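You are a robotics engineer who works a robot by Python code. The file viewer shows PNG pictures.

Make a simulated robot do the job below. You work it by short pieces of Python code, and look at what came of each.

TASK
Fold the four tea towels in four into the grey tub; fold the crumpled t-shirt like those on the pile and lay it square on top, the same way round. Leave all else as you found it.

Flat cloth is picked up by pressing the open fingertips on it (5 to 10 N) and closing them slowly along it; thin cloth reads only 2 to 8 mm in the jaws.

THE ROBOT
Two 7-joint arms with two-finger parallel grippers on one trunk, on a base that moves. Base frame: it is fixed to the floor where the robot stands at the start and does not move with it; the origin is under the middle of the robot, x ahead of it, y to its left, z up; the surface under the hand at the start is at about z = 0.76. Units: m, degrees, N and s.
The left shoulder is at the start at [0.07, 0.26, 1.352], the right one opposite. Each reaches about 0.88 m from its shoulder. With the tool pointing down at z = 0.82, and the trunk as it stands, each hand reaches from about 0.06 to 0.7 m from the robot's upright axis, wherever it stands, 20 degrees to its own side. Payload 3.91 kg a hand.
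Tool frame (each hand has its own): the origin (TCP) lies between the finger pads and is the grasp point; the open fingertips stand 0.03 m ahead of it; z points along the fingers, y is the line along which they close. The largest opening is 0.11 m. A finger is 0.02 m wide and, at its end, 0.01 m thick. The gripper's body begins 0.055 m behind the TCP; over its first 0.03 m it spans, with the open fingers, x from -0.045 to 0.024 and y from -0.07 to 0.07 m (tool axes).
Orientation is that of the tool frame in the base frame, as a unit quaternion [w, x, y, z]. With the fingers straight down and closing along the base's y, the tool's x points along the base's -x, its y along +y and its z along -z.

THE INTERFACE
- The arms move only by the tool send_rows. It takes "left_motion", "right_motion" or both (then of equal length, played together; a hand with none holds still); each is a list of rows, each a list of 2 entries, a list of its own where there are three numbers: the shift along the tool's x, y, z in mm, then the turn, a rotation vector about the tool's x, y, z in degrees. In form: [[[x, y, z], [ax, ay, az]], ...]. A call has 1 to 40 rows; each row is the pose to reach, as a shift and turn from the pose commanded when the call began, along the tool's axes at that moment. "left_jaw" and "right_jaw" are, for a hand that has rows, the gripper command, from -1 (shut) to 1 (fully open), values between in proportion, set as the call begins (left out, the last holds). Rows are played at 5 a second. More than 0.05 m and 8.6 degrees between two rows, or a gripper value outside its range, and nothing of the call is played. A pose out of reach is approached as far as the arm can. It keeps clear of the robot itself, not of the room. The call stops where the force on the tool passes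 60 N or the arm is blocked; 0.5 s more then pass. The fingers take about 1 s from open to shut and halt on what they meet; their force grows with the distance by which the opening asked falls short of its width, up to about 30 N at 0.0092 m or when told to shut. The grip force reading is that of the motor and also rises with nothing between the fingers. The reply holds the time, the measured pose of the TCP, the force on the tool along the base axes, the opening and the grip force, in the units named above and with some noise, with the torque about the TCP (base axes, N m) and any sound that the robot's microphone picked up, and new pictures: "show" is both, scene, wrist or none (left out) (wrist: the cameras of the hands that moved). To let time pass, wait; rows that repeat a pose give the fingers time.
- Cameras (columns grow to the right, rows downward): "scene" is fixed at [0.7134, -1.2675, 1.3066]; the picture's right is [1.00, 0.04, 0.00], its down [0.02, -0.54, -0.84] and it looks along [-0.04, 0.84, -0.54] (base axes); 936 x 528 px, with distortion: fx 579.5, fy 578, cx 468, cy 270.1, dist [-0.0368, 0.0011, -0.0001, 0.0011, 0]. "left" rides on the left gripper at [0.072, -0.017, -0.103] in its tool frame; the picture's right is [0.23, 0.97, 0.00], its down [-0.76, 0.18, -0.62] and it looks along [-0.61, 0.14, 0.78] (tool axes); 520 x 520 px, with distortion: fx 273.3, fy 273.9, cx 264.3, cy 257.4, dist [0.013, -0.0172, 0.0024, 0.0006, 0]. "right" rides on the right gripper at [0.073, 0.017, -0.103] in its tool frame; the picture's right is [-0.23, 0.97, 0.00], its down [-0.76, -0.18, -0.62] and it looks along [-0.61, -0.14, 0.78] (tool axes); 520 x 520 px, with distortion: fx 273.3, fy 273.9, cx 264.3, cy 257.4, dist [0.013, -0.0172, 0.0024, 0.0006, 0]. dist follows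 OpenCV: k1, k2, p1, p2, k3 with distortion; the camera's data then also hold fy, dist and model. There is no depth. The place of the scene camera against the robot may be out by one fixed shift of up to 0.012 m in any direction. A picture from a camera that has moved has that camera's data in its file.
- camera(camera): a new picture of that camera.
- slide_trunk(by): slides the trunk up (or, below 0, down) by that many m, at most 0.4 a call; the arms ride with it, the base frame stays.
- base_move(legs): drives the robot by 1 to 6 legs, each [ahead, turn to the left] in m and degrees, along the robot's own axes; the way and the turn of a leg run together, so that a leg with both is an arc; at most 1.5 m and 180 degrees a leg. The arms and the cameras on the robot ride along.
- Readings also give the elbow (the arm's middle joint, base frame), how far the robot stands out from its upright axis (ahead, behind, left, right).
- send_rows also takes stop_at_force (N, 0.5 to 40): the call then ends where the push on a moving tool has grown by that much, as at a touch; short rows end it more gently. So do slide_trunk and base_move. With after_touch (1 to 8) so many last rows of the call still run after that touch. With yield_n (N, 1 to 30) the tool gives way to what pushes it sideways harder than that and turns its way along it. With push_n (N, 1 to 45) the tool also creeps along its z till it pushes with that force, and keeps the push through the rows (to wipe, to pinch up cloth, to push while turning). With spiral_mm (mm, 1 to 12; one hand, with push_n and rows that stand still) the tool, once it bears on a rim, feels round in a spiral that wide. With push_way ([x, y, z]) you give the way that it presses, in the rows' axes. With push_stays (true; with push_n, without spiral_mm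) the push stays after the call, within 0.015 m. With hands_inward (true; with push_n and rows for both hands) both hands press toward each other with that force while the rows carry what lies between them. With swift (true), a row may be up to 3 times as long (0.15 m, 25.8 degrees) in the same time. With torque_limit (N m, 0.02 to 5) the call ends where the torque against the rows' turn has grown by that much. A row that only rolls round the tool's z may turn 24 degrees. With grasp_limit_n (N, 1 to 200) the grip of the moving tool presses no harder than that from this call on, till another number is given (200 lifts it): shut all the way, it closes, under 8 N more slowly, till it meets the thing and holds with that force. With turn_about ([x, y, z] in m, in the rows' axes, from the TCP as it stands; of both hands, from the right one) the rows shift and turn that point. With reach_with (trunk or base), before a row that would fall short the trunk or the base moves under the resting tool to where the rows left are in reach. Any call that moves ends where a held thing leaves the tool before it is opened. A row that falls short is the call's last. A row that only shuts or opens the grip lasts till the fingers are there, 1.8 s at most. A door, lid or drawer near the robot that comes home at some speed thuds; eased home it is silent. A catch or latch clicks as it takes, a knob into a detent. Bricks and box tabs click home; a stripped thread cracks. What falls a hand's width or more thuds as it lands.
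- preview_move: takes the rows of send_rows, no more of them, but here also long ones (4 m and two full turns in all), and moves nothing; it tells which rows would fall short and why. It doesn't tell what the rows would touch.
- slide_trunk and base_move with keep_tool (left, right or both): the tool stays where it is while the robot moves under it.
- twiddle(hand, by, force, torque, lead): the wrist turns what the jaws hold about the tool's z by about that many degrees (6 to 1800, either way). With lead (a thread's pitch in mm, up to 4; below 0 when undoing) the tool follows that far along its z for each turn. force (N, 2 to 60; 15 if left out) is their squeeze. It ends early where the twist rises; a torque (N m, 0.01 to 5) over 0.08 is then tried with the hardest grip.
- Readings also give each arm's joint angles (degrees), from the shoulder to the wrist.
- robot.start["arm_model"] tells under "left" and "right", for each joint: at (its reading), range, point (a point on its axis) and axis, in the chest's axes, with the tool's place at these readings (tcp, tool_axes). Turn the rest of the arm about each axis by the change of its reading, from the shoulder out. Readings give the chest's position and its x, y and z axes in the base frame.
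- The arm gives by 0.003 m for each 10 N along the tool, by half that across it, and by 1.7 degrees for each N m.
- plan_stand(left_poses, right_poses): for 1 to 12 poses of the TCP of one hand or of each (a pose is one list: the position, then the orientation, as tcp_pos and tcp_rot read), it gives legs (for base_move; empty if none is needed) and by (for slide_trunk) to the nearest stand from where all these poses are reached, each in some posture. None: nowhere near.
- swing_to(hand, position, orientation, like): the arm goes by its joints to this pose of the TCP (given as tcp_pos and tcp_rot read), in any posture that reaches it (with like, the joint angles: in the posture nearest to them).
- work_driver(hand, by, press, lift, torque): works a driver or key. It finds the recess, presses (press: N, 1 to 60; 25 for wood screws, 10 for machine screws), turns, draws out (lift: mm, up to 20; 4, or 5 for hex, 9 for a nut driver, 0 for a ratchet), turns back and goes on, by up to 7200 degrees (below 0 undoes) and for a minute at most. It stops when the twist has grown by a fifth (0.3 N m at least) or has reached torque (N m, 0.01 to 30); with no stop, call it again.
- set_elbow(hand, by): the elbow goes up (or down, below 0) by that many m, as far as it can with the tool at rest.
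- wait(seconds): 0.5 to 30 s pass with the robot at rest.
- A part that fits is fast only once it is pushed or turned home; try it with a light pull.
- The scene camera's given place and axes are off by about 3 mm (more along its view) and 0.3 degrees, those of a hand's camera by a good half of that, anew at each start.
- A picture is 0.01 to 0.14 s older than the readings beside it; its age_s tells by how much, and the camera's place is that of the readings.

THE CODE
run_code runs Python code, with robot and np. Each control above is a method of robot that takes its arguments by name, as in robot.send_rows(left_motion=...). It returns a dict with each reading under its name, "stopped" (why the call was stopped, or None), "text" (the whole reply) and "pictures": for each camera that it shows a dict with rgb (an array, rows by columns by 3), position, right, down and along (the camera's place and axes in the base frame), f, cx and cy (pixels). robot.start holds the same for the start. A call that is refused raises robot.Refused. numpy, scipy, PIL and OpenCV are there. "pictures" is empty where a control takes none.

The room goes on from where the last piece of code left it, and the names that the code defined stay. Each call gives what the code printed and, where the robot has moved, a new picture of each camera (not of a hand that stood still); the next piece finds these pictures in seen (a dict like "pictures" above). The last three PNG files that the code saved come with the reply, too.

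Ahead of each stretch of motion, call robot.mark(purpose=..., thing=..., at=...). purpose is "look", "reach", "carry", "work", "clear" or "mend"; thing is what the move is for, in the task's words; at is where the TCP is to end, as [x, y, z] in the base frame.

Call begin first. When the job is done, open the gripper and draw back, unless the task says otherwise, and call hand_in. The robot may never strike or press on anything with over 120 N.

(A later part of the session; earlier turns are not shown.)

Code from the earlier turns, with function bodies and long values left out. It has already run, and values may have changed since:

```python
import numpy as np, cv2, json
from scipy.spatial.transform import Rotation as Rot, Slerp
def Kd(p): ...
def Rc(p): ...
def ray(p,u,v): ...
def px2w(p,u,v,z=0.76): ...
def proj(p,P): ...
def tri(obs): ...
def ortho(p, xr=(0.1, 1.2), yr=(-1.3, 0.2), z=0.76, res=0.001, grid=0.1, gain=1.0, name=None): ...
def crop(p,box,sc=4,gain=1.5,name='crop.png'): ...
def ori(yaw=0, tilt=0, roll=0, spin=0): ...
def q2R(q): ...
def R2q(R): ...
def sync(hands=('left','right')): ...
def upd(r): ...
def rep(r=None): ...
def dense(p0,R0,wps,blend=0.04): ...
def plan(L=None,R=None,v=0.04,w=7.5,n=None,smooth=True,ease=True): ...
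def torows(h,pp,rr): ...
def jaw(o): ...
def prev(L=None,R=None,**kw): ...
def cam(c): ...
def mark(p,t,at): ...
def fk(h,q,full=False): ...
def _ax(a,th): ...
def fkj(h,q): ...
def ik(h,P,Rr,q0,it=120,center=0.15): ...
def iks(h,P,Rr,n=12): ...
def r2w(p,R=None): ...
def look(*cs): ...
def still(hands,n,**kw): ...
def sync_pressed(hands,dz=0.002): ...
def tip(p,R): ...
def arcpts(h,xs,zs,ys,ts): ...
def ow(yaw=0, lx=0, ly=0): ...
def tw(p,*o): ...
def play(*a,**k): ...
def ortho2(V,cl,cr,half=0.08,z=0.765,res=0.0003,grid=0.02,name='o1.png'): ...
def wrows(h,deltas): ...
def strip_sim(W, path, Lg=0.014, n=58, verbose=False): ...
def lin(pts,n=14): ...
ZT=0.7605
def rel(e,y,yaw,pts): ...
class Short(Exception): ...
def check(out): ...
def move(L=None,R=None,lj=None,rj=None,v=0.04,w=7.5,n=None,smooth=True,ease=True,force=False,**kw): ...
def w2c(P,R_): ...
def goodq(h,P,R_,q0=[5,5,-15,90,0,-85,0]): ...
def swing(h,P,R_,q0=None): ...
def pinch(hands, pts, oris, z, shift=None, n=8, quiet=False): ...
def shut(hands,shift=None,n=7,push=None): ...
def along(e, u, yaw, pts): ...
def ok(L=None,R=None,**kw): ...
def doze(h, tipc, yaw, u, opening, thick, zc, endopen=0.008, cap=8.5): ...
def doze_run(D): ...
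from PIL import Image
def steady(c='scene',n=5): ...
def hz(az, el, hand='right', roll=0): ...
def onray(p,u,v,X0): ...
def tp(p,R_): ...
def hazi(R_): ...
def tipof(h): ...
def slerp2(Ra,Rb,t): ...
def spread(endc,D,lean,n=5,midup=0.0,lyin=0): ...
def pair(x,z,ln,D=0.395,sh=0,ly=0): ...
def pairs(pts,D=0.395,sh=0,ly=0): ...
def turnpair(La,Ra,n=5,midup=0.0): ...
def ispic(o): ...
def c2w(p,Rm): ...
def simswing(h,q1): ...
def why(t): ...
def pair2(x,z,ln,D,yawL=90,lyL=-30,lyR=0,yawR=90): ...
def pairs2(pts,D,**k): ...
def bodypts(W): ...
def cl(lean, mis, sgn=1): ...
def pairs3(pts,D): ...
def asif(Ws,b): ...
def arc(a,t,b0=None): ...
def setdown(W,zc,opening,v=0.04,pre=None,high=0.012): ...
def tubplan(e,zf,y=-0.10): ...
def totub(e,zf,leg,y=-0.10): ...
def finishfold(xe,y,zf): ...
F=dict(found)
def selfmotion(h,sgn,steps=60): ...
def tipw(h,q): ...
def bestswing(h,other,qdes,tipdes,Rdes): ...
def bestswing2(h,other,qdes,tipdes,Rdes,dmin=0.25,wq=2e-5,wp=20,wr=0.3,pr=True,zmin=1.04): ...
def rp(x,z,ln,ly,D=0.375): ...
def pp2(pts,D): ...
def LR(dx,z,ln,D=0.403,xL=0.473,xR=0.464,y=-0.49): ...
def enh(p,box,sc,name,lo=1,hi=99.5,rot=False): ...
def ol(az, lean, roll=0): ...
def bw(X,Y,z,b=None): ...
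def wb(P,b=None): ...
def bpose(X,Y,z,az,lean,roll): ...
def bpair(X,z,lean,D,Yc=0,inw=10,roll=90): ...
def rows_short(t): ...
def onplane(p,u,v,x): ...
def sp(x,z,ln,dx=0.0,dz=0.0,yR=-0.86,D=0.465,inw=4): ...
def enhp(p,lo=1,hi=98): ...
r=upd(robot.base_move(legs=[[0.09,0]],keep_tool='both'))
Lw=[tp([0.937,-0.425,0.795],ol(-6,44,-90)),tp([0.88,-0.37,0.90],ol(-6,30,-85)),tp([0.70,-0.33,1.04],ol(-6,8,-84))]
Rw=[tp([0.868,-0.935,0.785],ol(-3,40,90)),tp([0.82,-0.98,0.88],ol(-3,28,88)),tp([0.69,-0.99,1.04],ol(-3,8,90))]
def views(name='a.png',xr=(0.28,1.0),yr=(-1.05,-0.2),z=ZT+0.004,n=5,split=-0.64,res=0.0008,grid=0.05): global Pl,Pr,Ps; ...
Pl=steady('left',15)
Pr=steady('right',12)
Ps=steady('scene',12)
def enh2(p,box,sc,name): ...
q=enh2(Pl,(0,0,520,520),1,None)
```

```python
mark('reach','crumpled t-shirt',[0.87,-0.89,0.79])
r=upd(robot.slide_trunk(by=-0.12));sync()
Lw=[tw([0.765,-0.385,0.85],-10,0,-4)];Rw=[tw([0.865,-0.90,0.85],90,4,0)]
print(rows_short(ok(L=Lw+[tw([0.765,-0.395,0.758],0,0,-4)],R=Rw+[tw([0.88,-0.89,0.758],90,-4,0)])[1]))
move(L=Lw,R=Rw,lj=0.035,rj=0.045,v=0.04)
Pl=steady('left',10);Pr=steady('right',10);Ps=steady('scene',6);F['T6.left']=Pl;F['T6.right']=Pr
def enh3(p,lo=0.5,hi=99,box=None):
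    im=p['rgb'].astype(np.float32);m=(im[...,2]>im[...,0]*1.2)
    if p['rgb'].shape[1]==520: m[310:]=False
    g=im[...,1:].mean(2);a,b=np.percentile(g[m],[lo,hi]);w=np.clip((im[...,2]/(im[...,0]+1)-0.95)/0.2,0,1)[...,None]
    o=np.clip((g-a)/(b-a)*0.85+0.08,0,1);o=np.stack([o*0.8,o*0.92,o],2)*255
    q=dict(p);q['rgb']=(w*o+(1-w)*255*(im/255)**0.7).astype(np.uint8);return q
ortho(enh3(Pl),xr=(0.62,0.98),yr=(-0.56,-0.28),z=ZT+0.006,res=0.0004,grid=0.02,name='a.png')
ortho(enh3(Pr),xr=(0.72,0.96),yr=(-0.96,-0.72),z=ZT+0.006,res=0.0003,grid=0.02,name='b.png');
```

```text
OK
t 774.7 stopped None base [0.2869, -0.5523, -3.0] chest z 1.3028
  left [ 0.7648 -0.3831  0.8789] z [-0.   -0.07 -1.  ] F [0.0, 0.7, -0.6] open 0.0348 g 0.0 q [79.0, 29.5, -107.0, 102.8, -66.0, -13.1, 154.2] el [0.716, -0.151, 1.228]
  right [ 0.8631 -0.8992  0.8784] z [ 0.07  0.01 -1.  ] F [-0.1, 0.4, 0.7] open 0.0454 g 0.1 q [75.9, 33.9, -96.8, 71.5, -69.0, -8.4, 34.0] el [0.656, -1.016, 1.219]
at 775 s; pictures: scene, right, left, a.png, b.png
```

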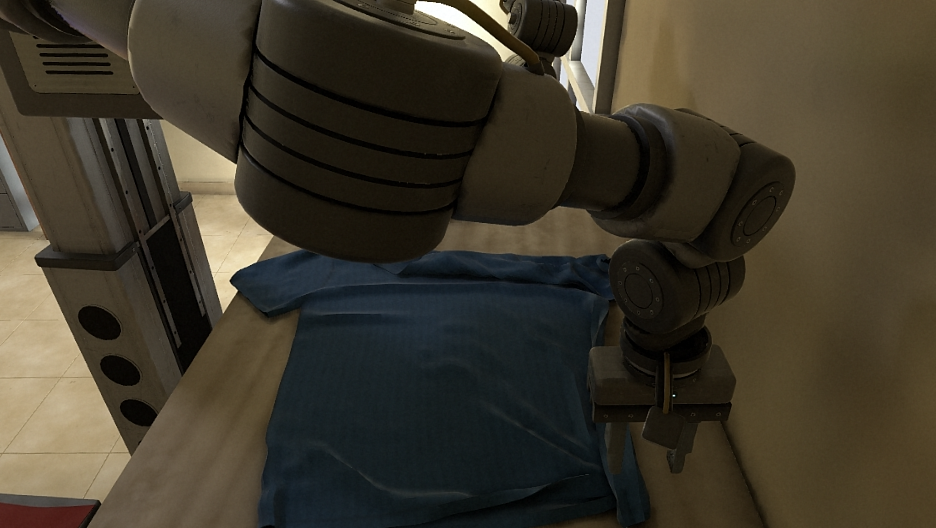

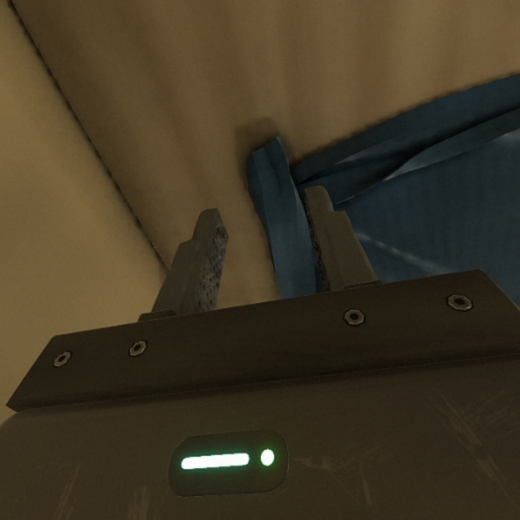

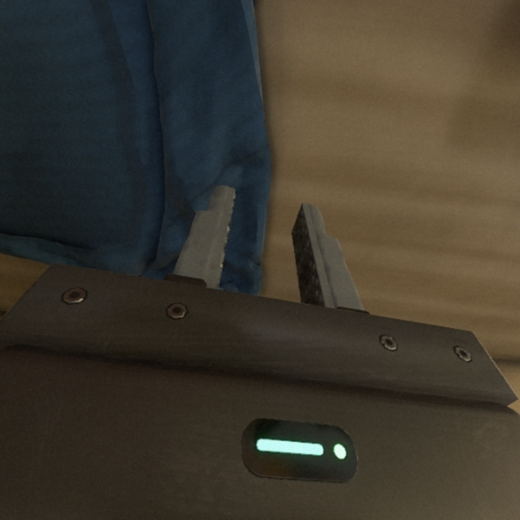

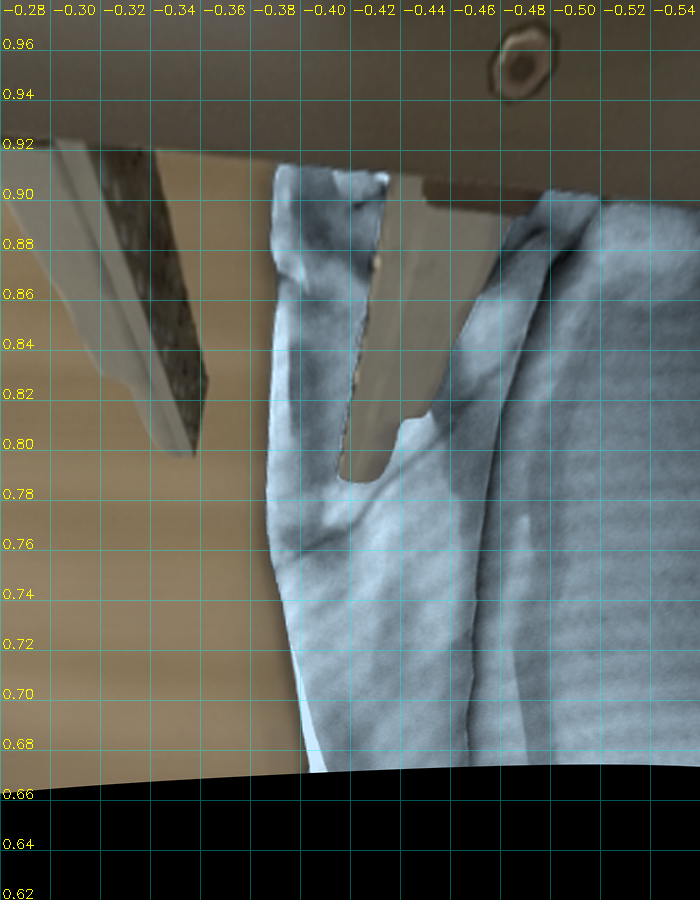

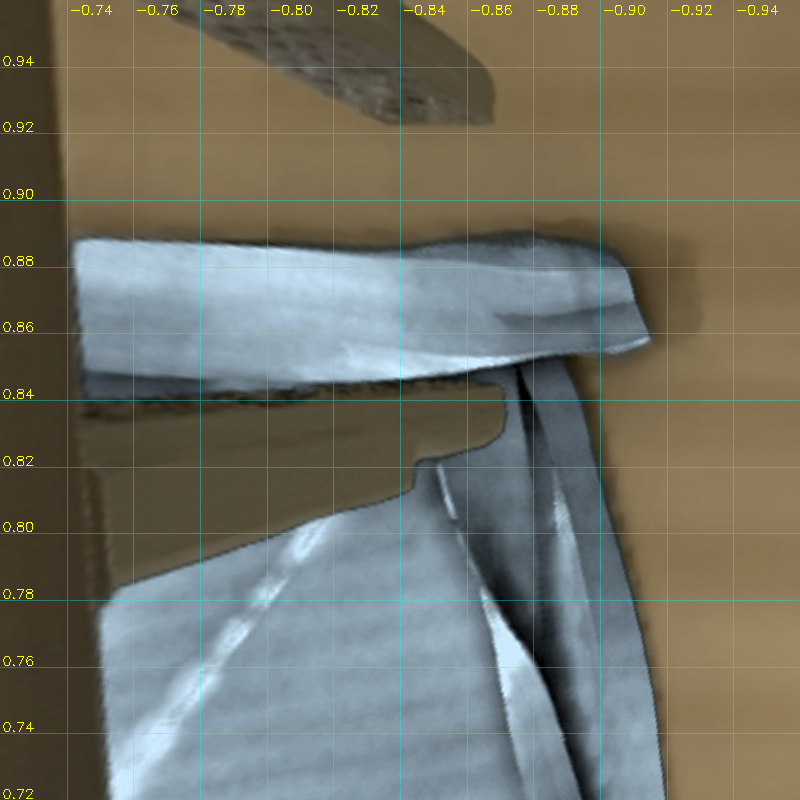

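```python
cL=np.array([0.757,-0.397]);uL=np.array([np.sin(np.radians(-3)),-np.cos(np.radians(-3))]);cR=np.array([0.863,-0.907]);uR=np.array([1.,0])
o=setdown({'left':(cL,-3,uL,0.003),'right':(cR,90,uR,0.0035)},0.7885,0.028,v=0.025,high=0.02)
Pl=steady('left',5);Pr=steady('right',5);crop(enh3(Pl),(170,110,370,290),5,1.0,'a.png');crop(enh3(Pr),(170,110,370,290),5,1.0,'b.png');
```

```text
down left z 0.7916 Fz 10.3 centre of pressure toward inner finger -0.017 lean 4.3
  down right z 0.792 Fz 10.5 centre of pressure toward inner finger -0.018 lean 4.9
at 778 s; pictures: scene, right, left, a.png, b.png
```

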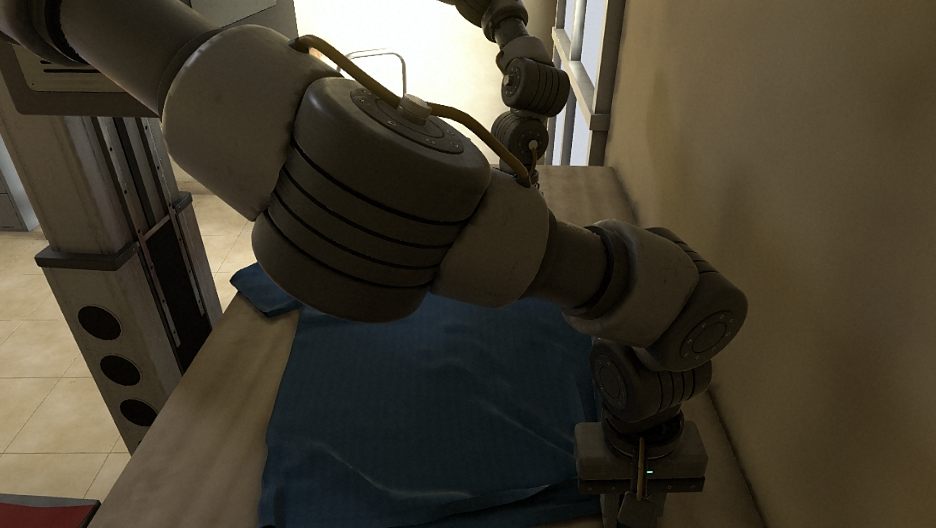

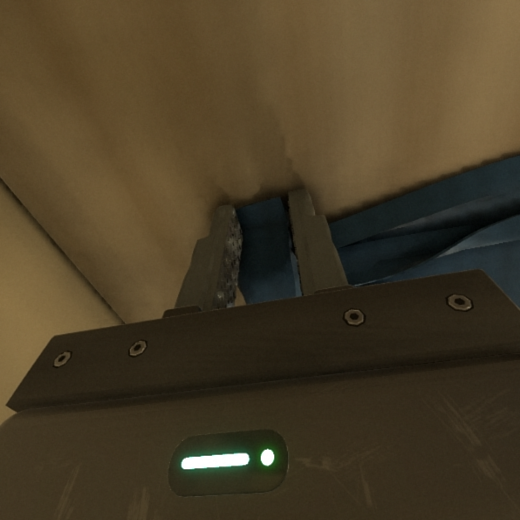

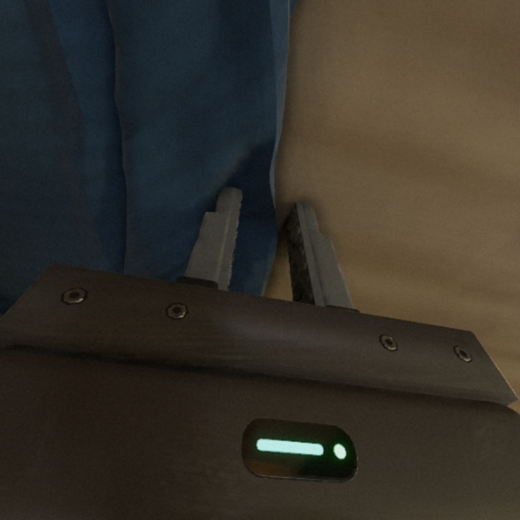

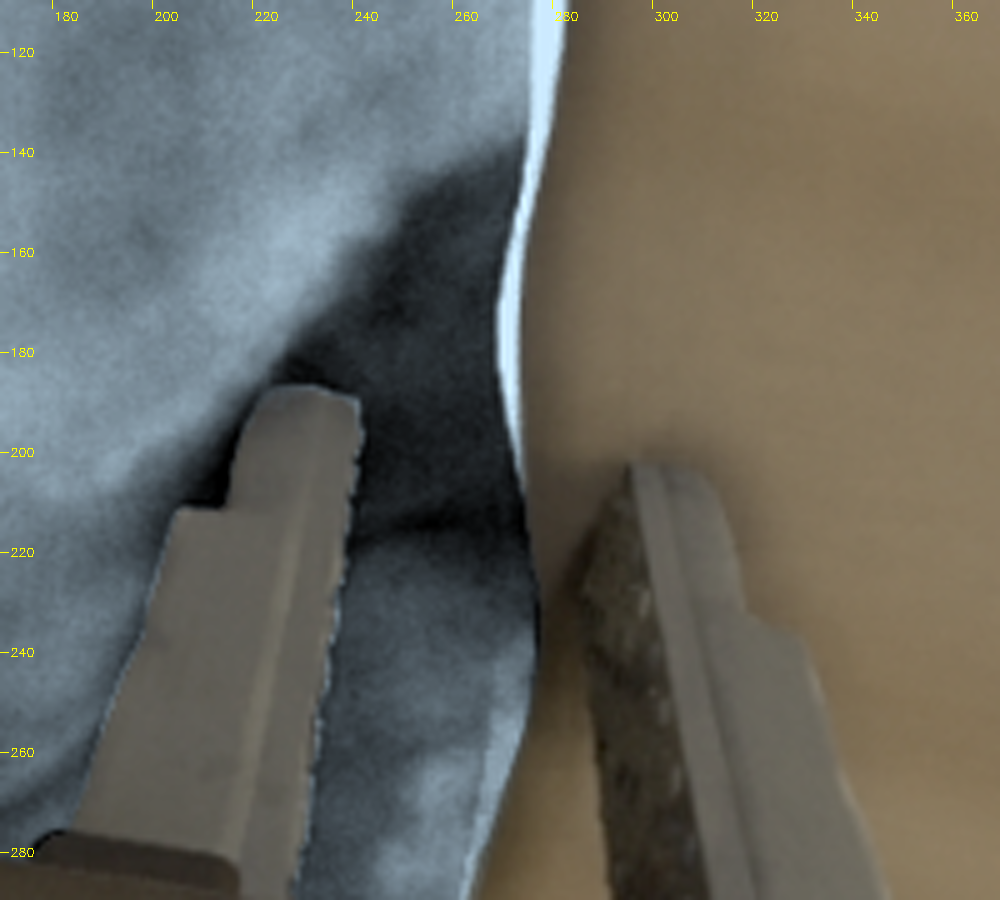

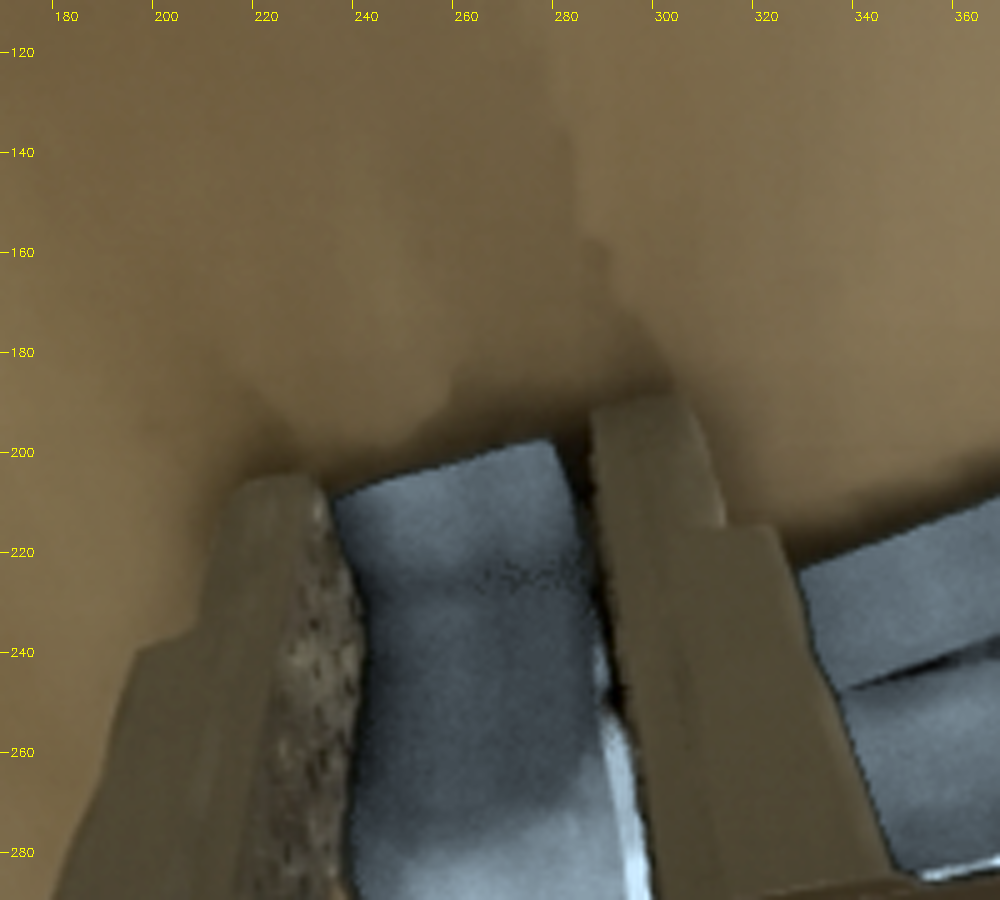

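```python
mark('work','crumpled t-shirt',[0.92,-0.885,0.81])
doze_run({'left':doze('left',cL,-3,uL,0.028,0.0025,0.7893,endopen=0.005),'right':doze('right',cR,90,uR,0.028,0.0025,0.7895,endopen=0.005)})
a,b=tipof('left'),tipof('right');print(a,b)
Lw=[tw([a[0]+0.005,a[1]+0.005,0.79],-5,2,-6),tw([0.80,-0.35,0.83],-15,8,-6),tw([0.83,-0.31,0.80],-25,12,-6)]
Rw=[tw([b[0]+0.004,b[1],0.785],90,10),tw([0.905,-0.897,0.81],90,14),tw([0.92,-0.888,0.785],90,16)]
move(L=Lw,R=Rw,lj=0,rj=0,grasp_limit_n=200,v=0.02)
Pl=steady('left',6);Pr=steady('right',6);Ps=steady('scene',6);crop(enh3(Ps),(220,200,700,528),2,1.0,'a.png');crop(enh3(Pl),(0,0,400,310),2,1.0,'b.png');
```

```text
shut {'left': (0.0029, 8.4, 6.0), 'right': (0.0034, 10.5, 8.4)}
[ 0.75639814 -0.40848424  0.75962952] [ 0.8745     -0.907       0.75982952]
t 782.8 stopped None base [0.2869, -0.5523, -3.0] chest z 1.3033
  left [ 0.8235 -0.3064  0.828 ] z [ 0.21 -0.1  -0.97] F [-0.1, 0.3, -0.2] open 0.0027 g 7.0 q [75.4, 38.3, -113.3, 94.5, -46.5, -20.3, 119.1] el [0.684, -0.098, 1.212]
  right [ 0.9118 -0.8876  0.8123] z [ 0.27  0.   -0.96] F [-0.4, 0.5, 0.5] open 0.003 g 8.5 q [68.7, 29.6, -98.8, 61.7, -49.8, -14.6, 26.3] el [0.656, -0.99, 1.174]
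at 783 s; pictures: scene, right, left, a.png, b.png
```

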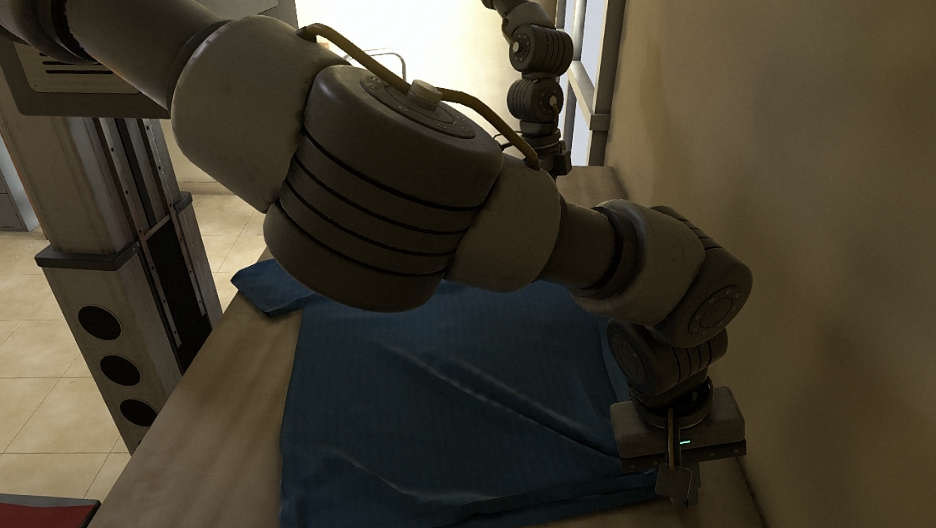

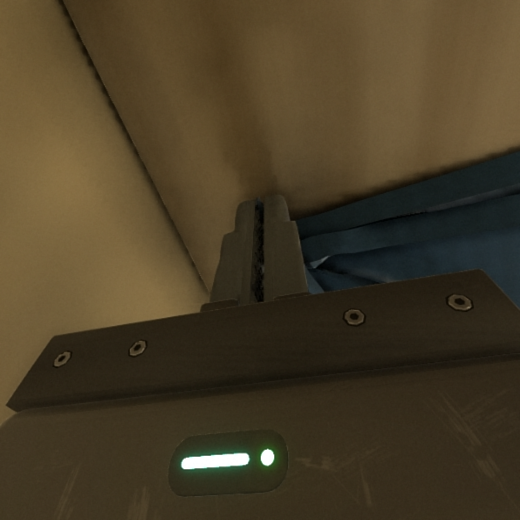

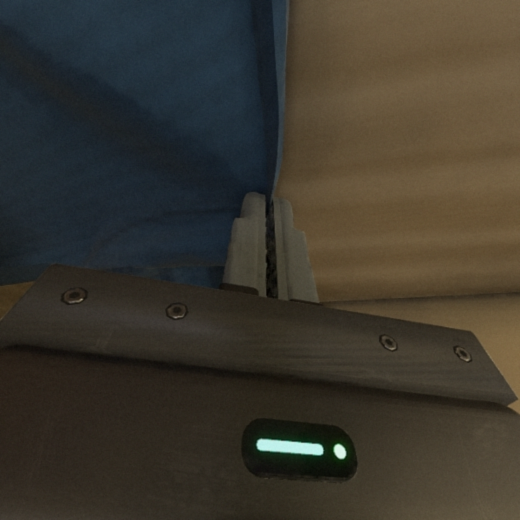

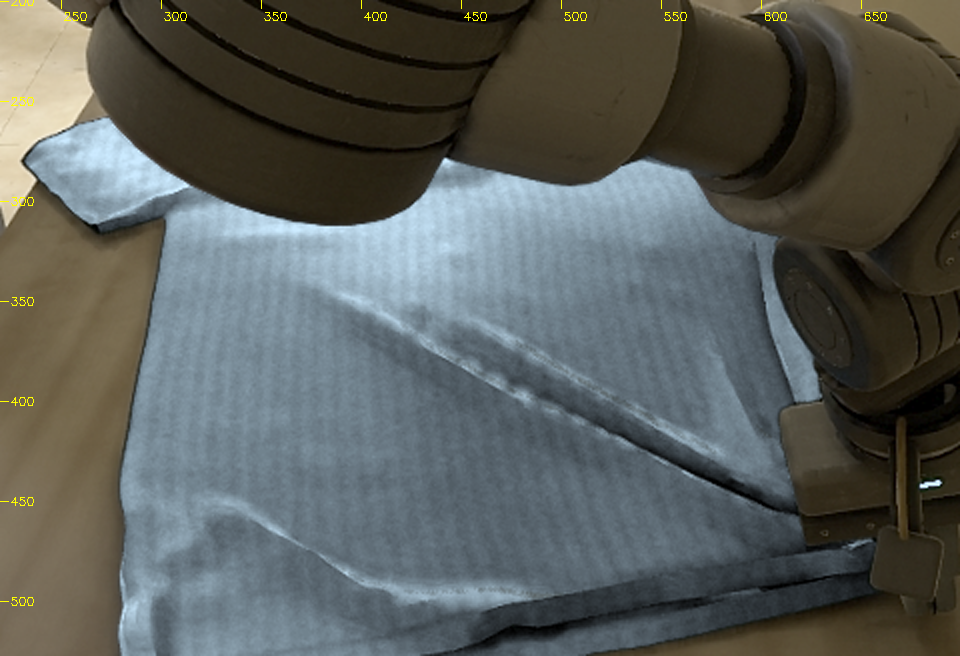

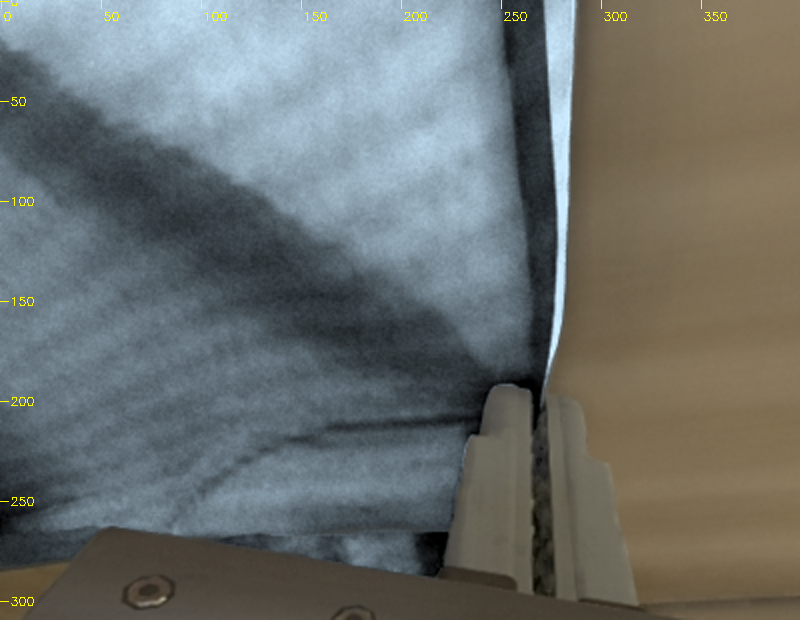

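```python
move(L=[tw([0.838,-0.285,0.80],-25,12,-6),tw([0.84,-0.272,0.772],-25,12,-8)],R=[tw([0.92,-0.872,0.785],90,16),tw([0.918,-0.862,0.775],90,16)],v=0.015)
mark('clear','crumpled t-shirt',[0.80,-0.27,0.99])
still(('left',),2,left_jaw=jaw(0.025))
move(L=[tw([0.84,-0.262,0.80],-30,10,-8),tw([0.77,-0.26,0.97],-85,6,-8)],v=0.04,lj=0.04)
Pl=steady('left',10);Ps=steady('scene',6)
ortho(enh3(Pl),xr=(0.40,1.0),yr=(-0.62,-0.18),z=ZT+0.006,res=0.0006,grid=0.05,name='a.png');ortho(enh3(Ps),xr=(0.28,1.0),yr=(-1.0,-0.2),z=ZT+0.003,res=0.0008,grid=0.05,name='b.png');
```

```text
t 784.5 stopped None base [0.2869, -0.5523, -3.0] chest z 1.3033
  left [ 0.8333 -0.2683  0.8005] z [ 0.2  -0.13 -0.97] F [0.1, 0.0, -0.1] open 0.0027 g 7.6 q [71.7, 41.7, -112.9, 87.8, -40.1, -15.4, 109.8] el [0.667, -0.079, 1.197]
  right [ 0.9095 -0.8613  0.8026] z [ 0.27  0.   -0.96] F [0.2, 0.2, 0.8] open 0.003 g 8.5 q [67.5, 27.1, -98.4, 61.5, -49.8, -16.6, 27.9] el [0.66, -0.975, 1.165]
t 787.7 stopped None base [0.2869, -0.5523, -3.0] chest z 1.3037
  left [ 0.7667 -0.2557  0.9992] z [ 0.1  -0.14 -0.98] F [0.1, 0.7, -0.4] open 0.0395 g 0.0 q [101.3, 52.7, -116.9, 119.3, -61.3, -4.9, 72.0] el [0.636, -0.023, 1.339]
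  right [ 0.9096 -0.8613  0.8023] z [ 0.27  0.   -0.96] F [-0.2, 0.4, 0.8] open 0.003 g 9.2 q [67.5, 27.0, -98.5, 61.3, -49.7, -16.5, 27.8] el [0.66, -0.975, 1.165]
at 788 s; pictures: scene, right, left, a.png, b.png
```

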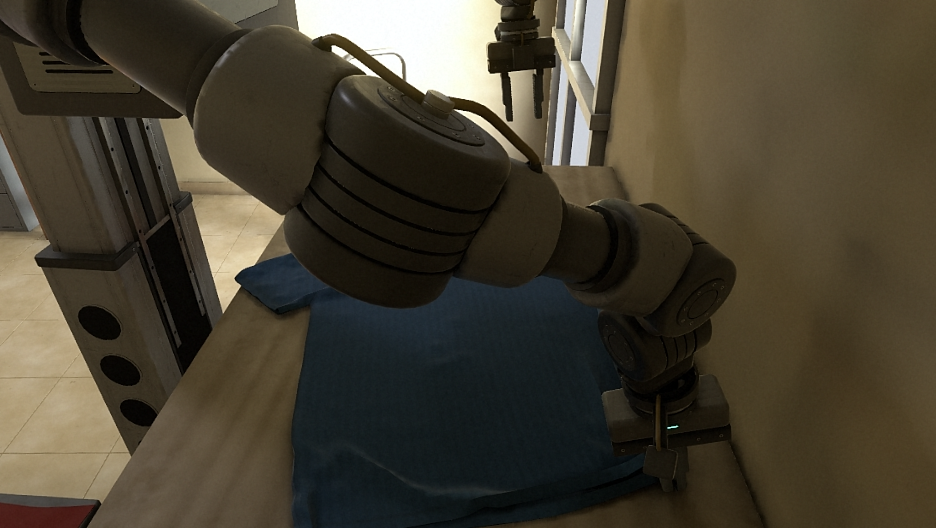

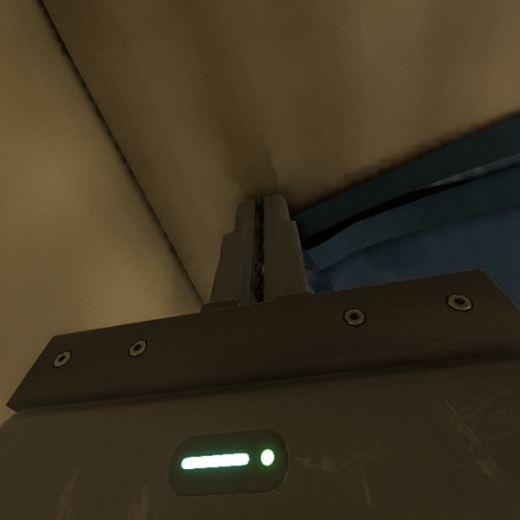

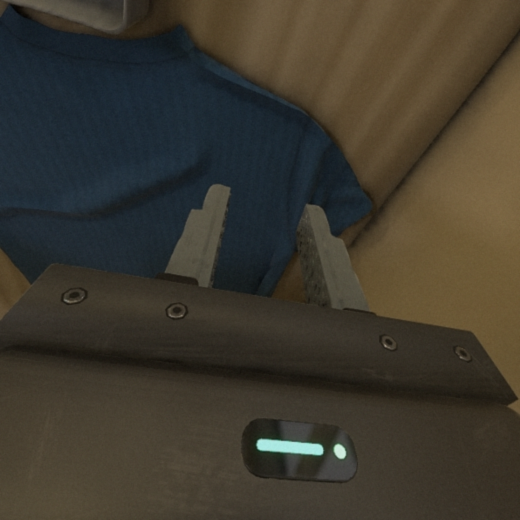

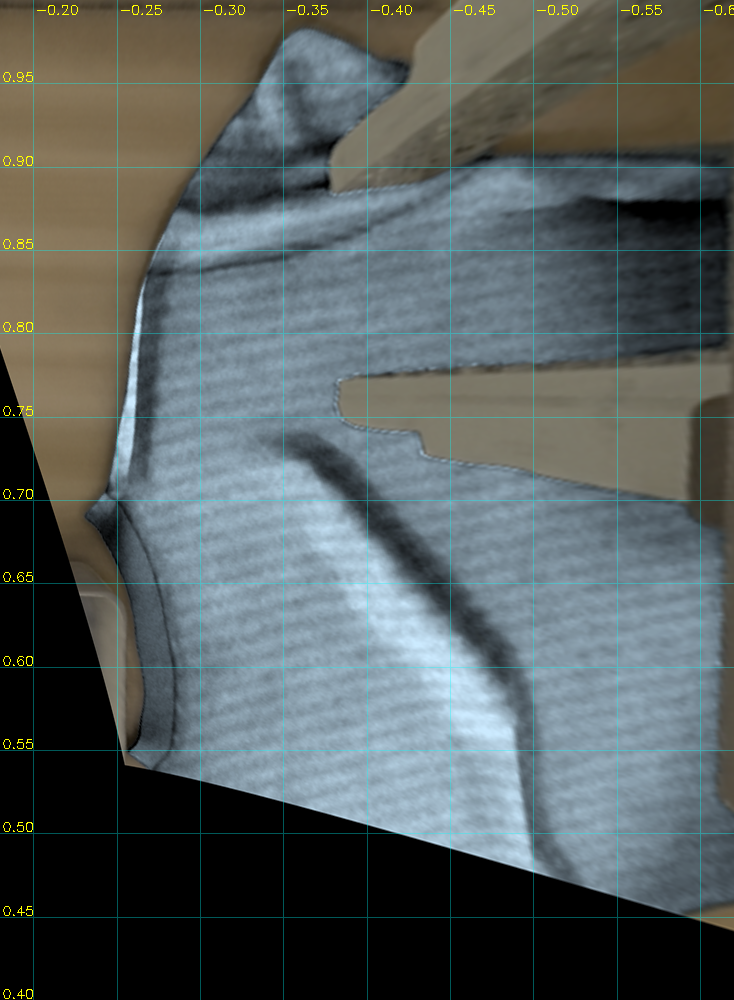

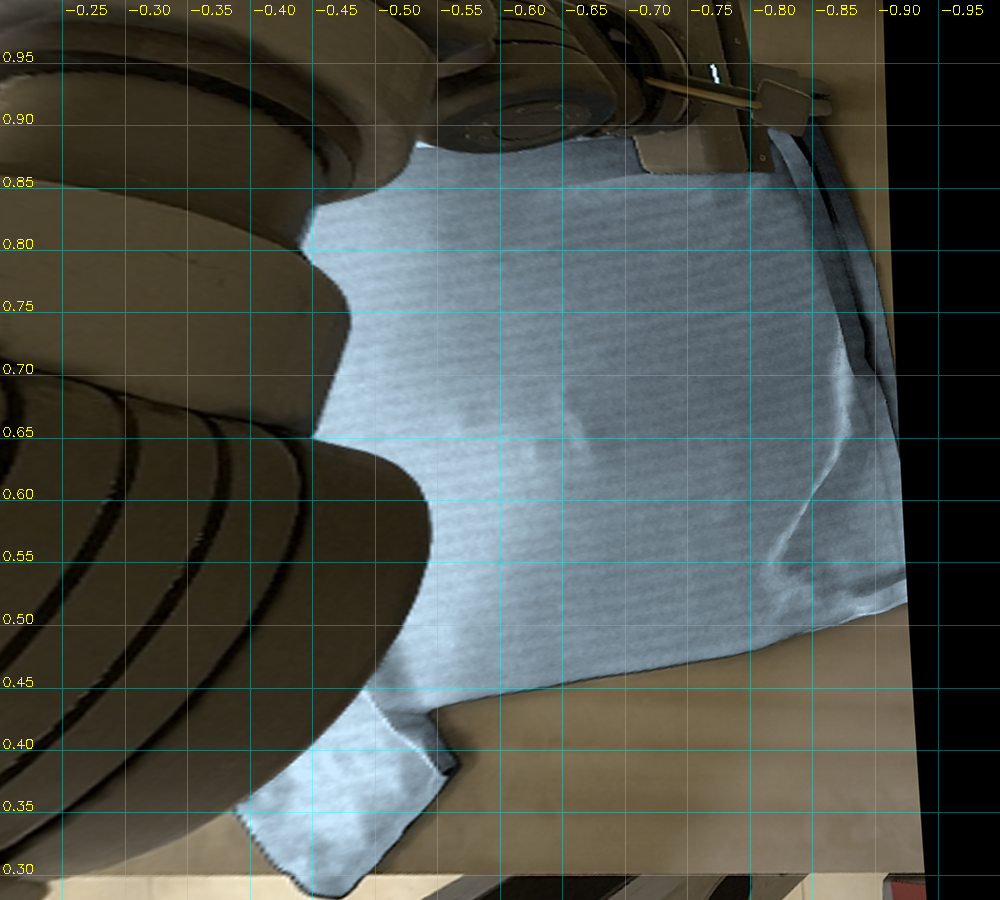

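```python
M=np.array([0.619,-0.2435]);th=np.radians(9.2);av=np.array([np.cos(th),np.sin(th)]);dv=np.array([np.sin(th),-np.cos(th)])
def S(s,t,z=None):
    p=M+s*av+t*dv;return p if z is None else np.r_[p,z]
def st(p): return np.round([(np.array(p[:2])-M)@av,(np.array(p[:2])-M)@dv],3)
RLs=ol(-30,30)
hov=tp([0.925,-0.33,0.815],RLs);g=tp([0.958,-0.35,0.766],RLs)
Lf=[tp(S(0.28,0.16,0.87),ol(-30,25)),tp(S(0.14,0.16,0.93),ol(-30,15)),tp(S(0.0,0.16,0.87),ol(-30,10)),tp(S(-0.06,0.16,0.785),ol(-30,10))]
print(rows_short(ok(L=[hov,g]+Lf)[1]),bodypts(g).round(3))
mark('reach','crumpled t-shirt',g[0])
move(L=[tp([0.86,-0.29,0.90],ol(-25,22,-25)),hov],lj=0.035,v=0.04)
Pl=steady('left',10);crop(enh3(Pl),(100,60,420,300),3,1.0,'b.png')
ortho(enh3(Pl),xr=(0.86,1.0),yr=(-0.48,-0.27),z=ZT+0.01,res=0.0002,grid=0.02,name='a.png');
```

```text
OK [[ 0.92  -0.409  0.862]
 [ 0.907 -0.401  0.888]
 [ 0.99  -0.288  0.862]
 [ 0.977 -0.28   0.888]
 [ 0.868 -0.379  0.828]
 [ 0.855 -0.371  0.854]
 [ 0.938 -0.258  0.828]
 [ 0.925 -0.25   0.854]]
t 790.2 stopped None base [0.2869, -0.5523, -3.0] chest z 1.3033
  left [ 0.9119 -0.323   0.8399] z [ 0.43 -0.25 -0.87] F [0.4, 0.6, 0.4] open 0.0346 g 0.1 q [73.0, 38.5, -111.1, 84.9, -27.5, -18.2, 101.2] el [0.68, -0.097, 1.201]
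  right [ 0.9098 -0.8614  0.8021] z [ 0.27  0.   -0.96] F [0.0, 0.5, 0.7] open 0.003 g 9.2 q [67.5, 27.0, -98.4, 61.3, -49.7, -16.5, 27.9] el [0.66, -0.975, 1.165]
at 790 s; pictures: scene, left, b.png, a.png
```

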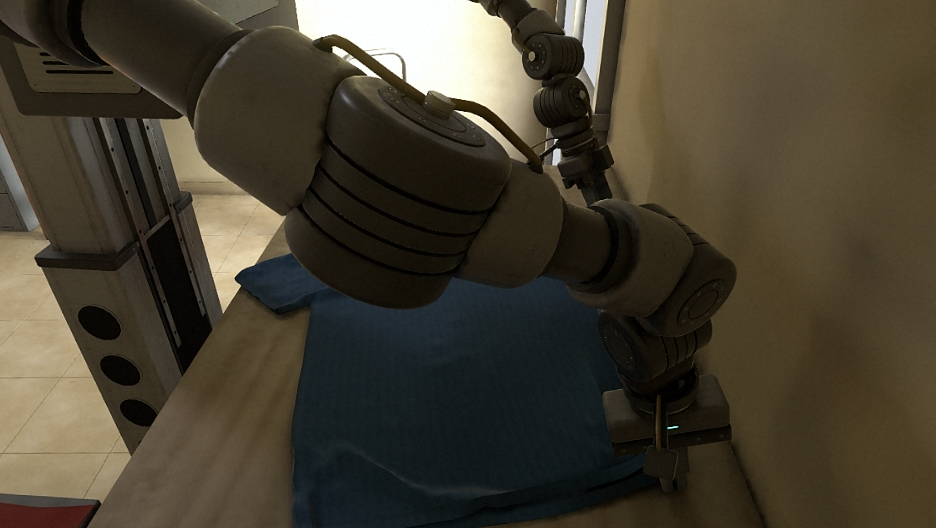

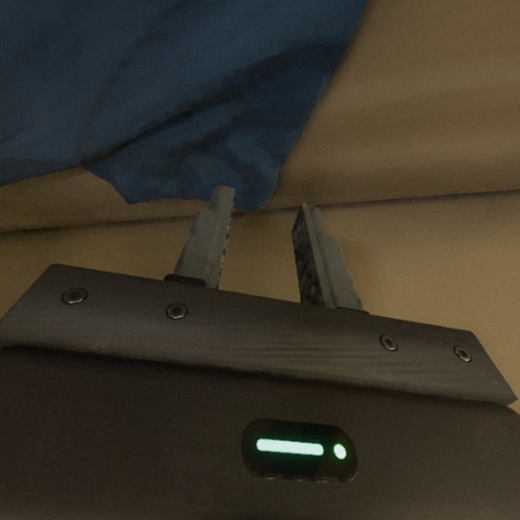

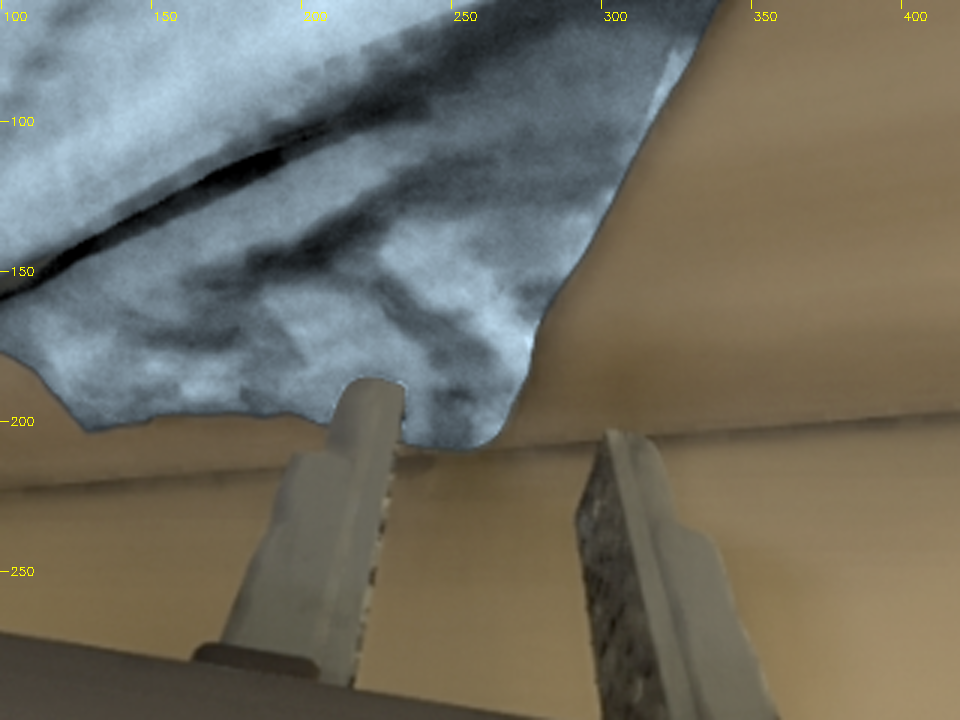

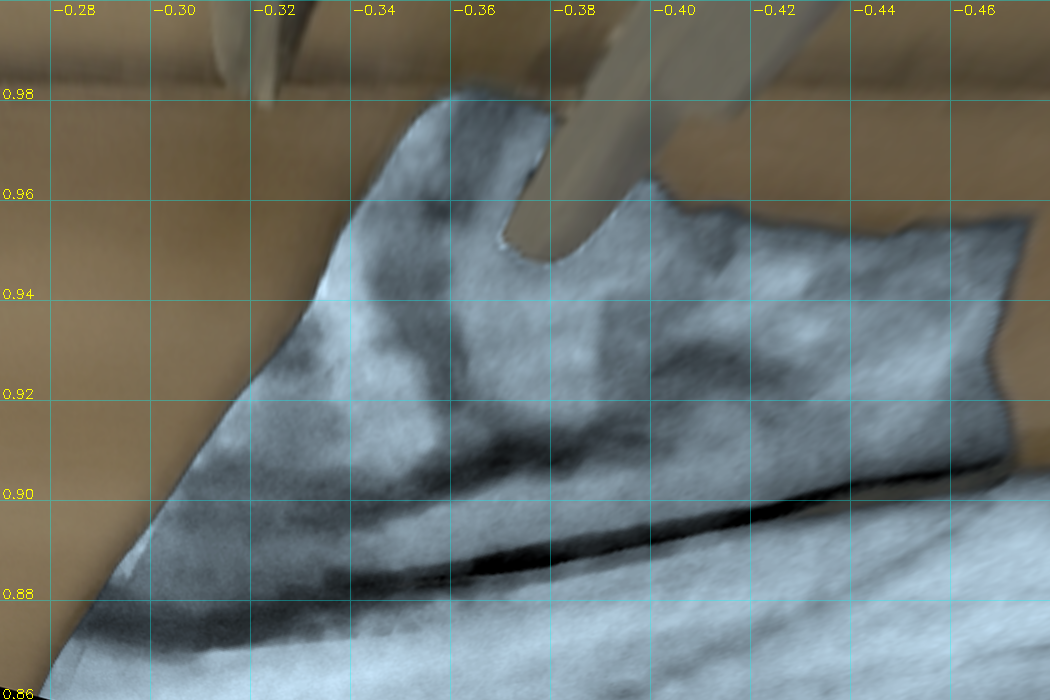

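```python
RLs=ol(-16,37);RLs=Rot.from_rotvec(np.radians(-2.5)*np.array([np.cos(np.radians(-16)),np.sin(np.radians(-16)),0]))*RLs
c=np.array([0.953,-0.347,0.7668]);g=tp(c,RLs);print(bodypts(g).max(0).round(3),RLs.apply([0,1,0]).round(3))
move(L=[tp(c+[-0.006,0.002,0.022],RLs),g],lj=0.036,v=0.018)
Pl=steady('left',5);crop(enh3(Pl),(170,110,370,290),5,1.0,'a.png');
```

```text
[ 0.959 -0.252  0.889] [ 0.275  0.96  -0.044]
t 791.7 stopped None base [0.2869, -0.5523, -3.0] chest z 1.3038
  left [ 0.9364 -0.3411  0.7911] z [ 0.57 -0.2  -0.8 ] F [1.3, 0.5, 3.1] open 0.0346 g 0.1 q [63.8, 32.9, -109.0, 75.4, -15.0, -25.7, 106.8] el [0.676, -0.129, 1.148]
  right [ 0.9094 -0.8614  0.8025] z [ 0.27  0.   -0.96] F [0.1, 0.5, 0.8] open 0.003 g 8.4 q [67.4, 27.0, -98.5, 61.2, -49.7, -16.5, 27.8] el [0.66, -0.975, 1.165]
at 792 s; pictures: scene, left, a.png
```

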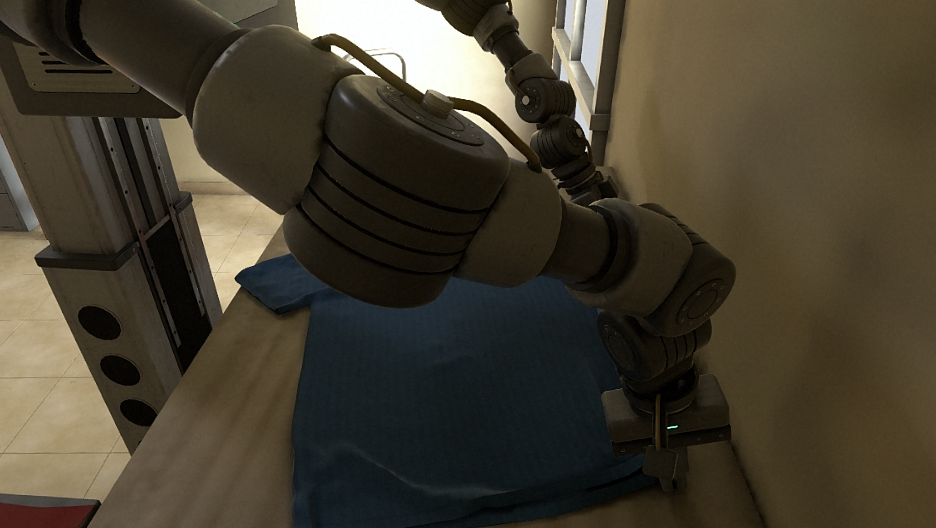

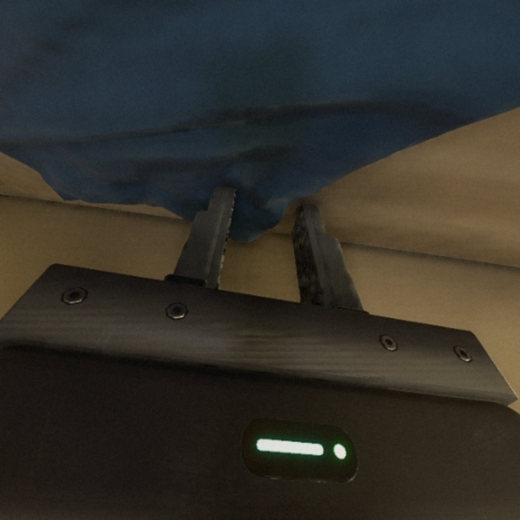

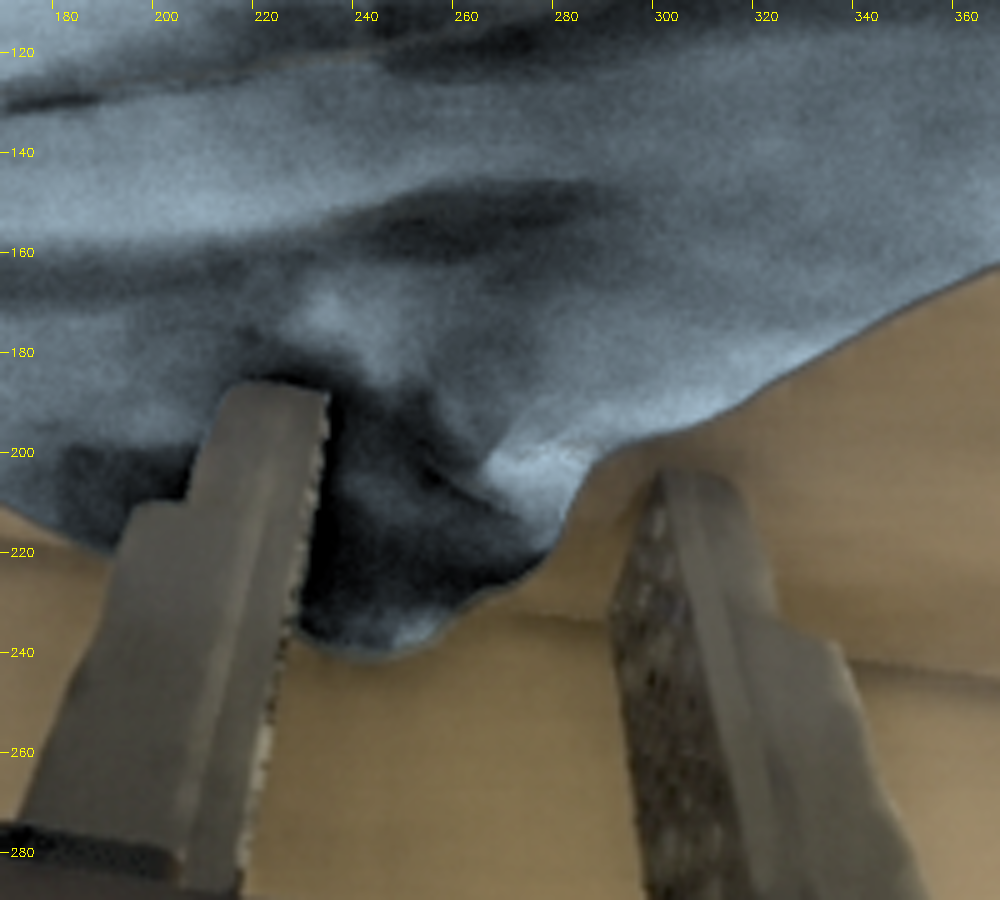

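```python
mark('work','crumpled t-shirt',S(-0.035,0.15,0.815))
shut(('left',),shift=[[-0.003,-0.011,-0.001]],n=6)
print(st(tipof('left')),st(tipof('right')))
Lf=[tp(S(s,t,z),ol(az,ln)) for s,t,z,az,ln in [(0.295,0.158,0.82,-16,33),(0.22,0.152,0.885,-20,26),(0.12,0.15,0.895,-24,20),(0.03,0.15,0.855,-26,16),(-0.032,0.152,0.787,-26,14)]]
Rf=[tp(S(s,0.66,z),ol(9,ln,90)) for s,z,ln in [(0.19,0.793,16),(0.168,0.81,18),(0.137,0.815,22),(0.103,0.802,26),(0.08,0.779,28)]]
move(L=Lf,R=Rf,lj=0,rj=0,grasp_limit_n=200,v=0.022)
Pl=steady('left',6);Pr=steady('right',6);Ps=steady('scene',6)
ortho(enh3(Ps),xr=(0.28,1.0),yr=(-1.0,-0.2),z=ZT+0.008,res=0.0008,grid=0.05,name='a.png');ortho(enh3(Pl),xr=(0.5,0.9),yr=(-0.65,-0.2),z=ZT+0.012,res=0.0006,grid=0.05,name='b.png');
```

```text
shut {'left': (0.0032, 20.6, 5.7)}
[0.308 0.166] [0.196 0.658]
t 799.4 stopped None base [0.2869, -0.5523, -3.0] chest z 1.304
  left [ 0.6048 -0.3953  0.8151] z [ 0.22 -0.11 -0.97] F [0.6, 0.2, -0.2] open 0.0032 g 20.4 q [62.7, 26.8, -116.7, 126.0, -65.0, -55.8, 159.7] el [0.684, -0.164, 1.131]
  right [ 0.7896 -0.8837  0.8049] z [ 0.46  0.07 -0.89] F [0.1, 0.7, 0.4] open 0.003 g 9.1 q [60.1, 48.8, -102.2, 98.8, -28.5, -36.4, 18.6] el [0.564, -1.09, 1.163]
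at 800 s; pictures: scene, right, left, a.png, b.png
```

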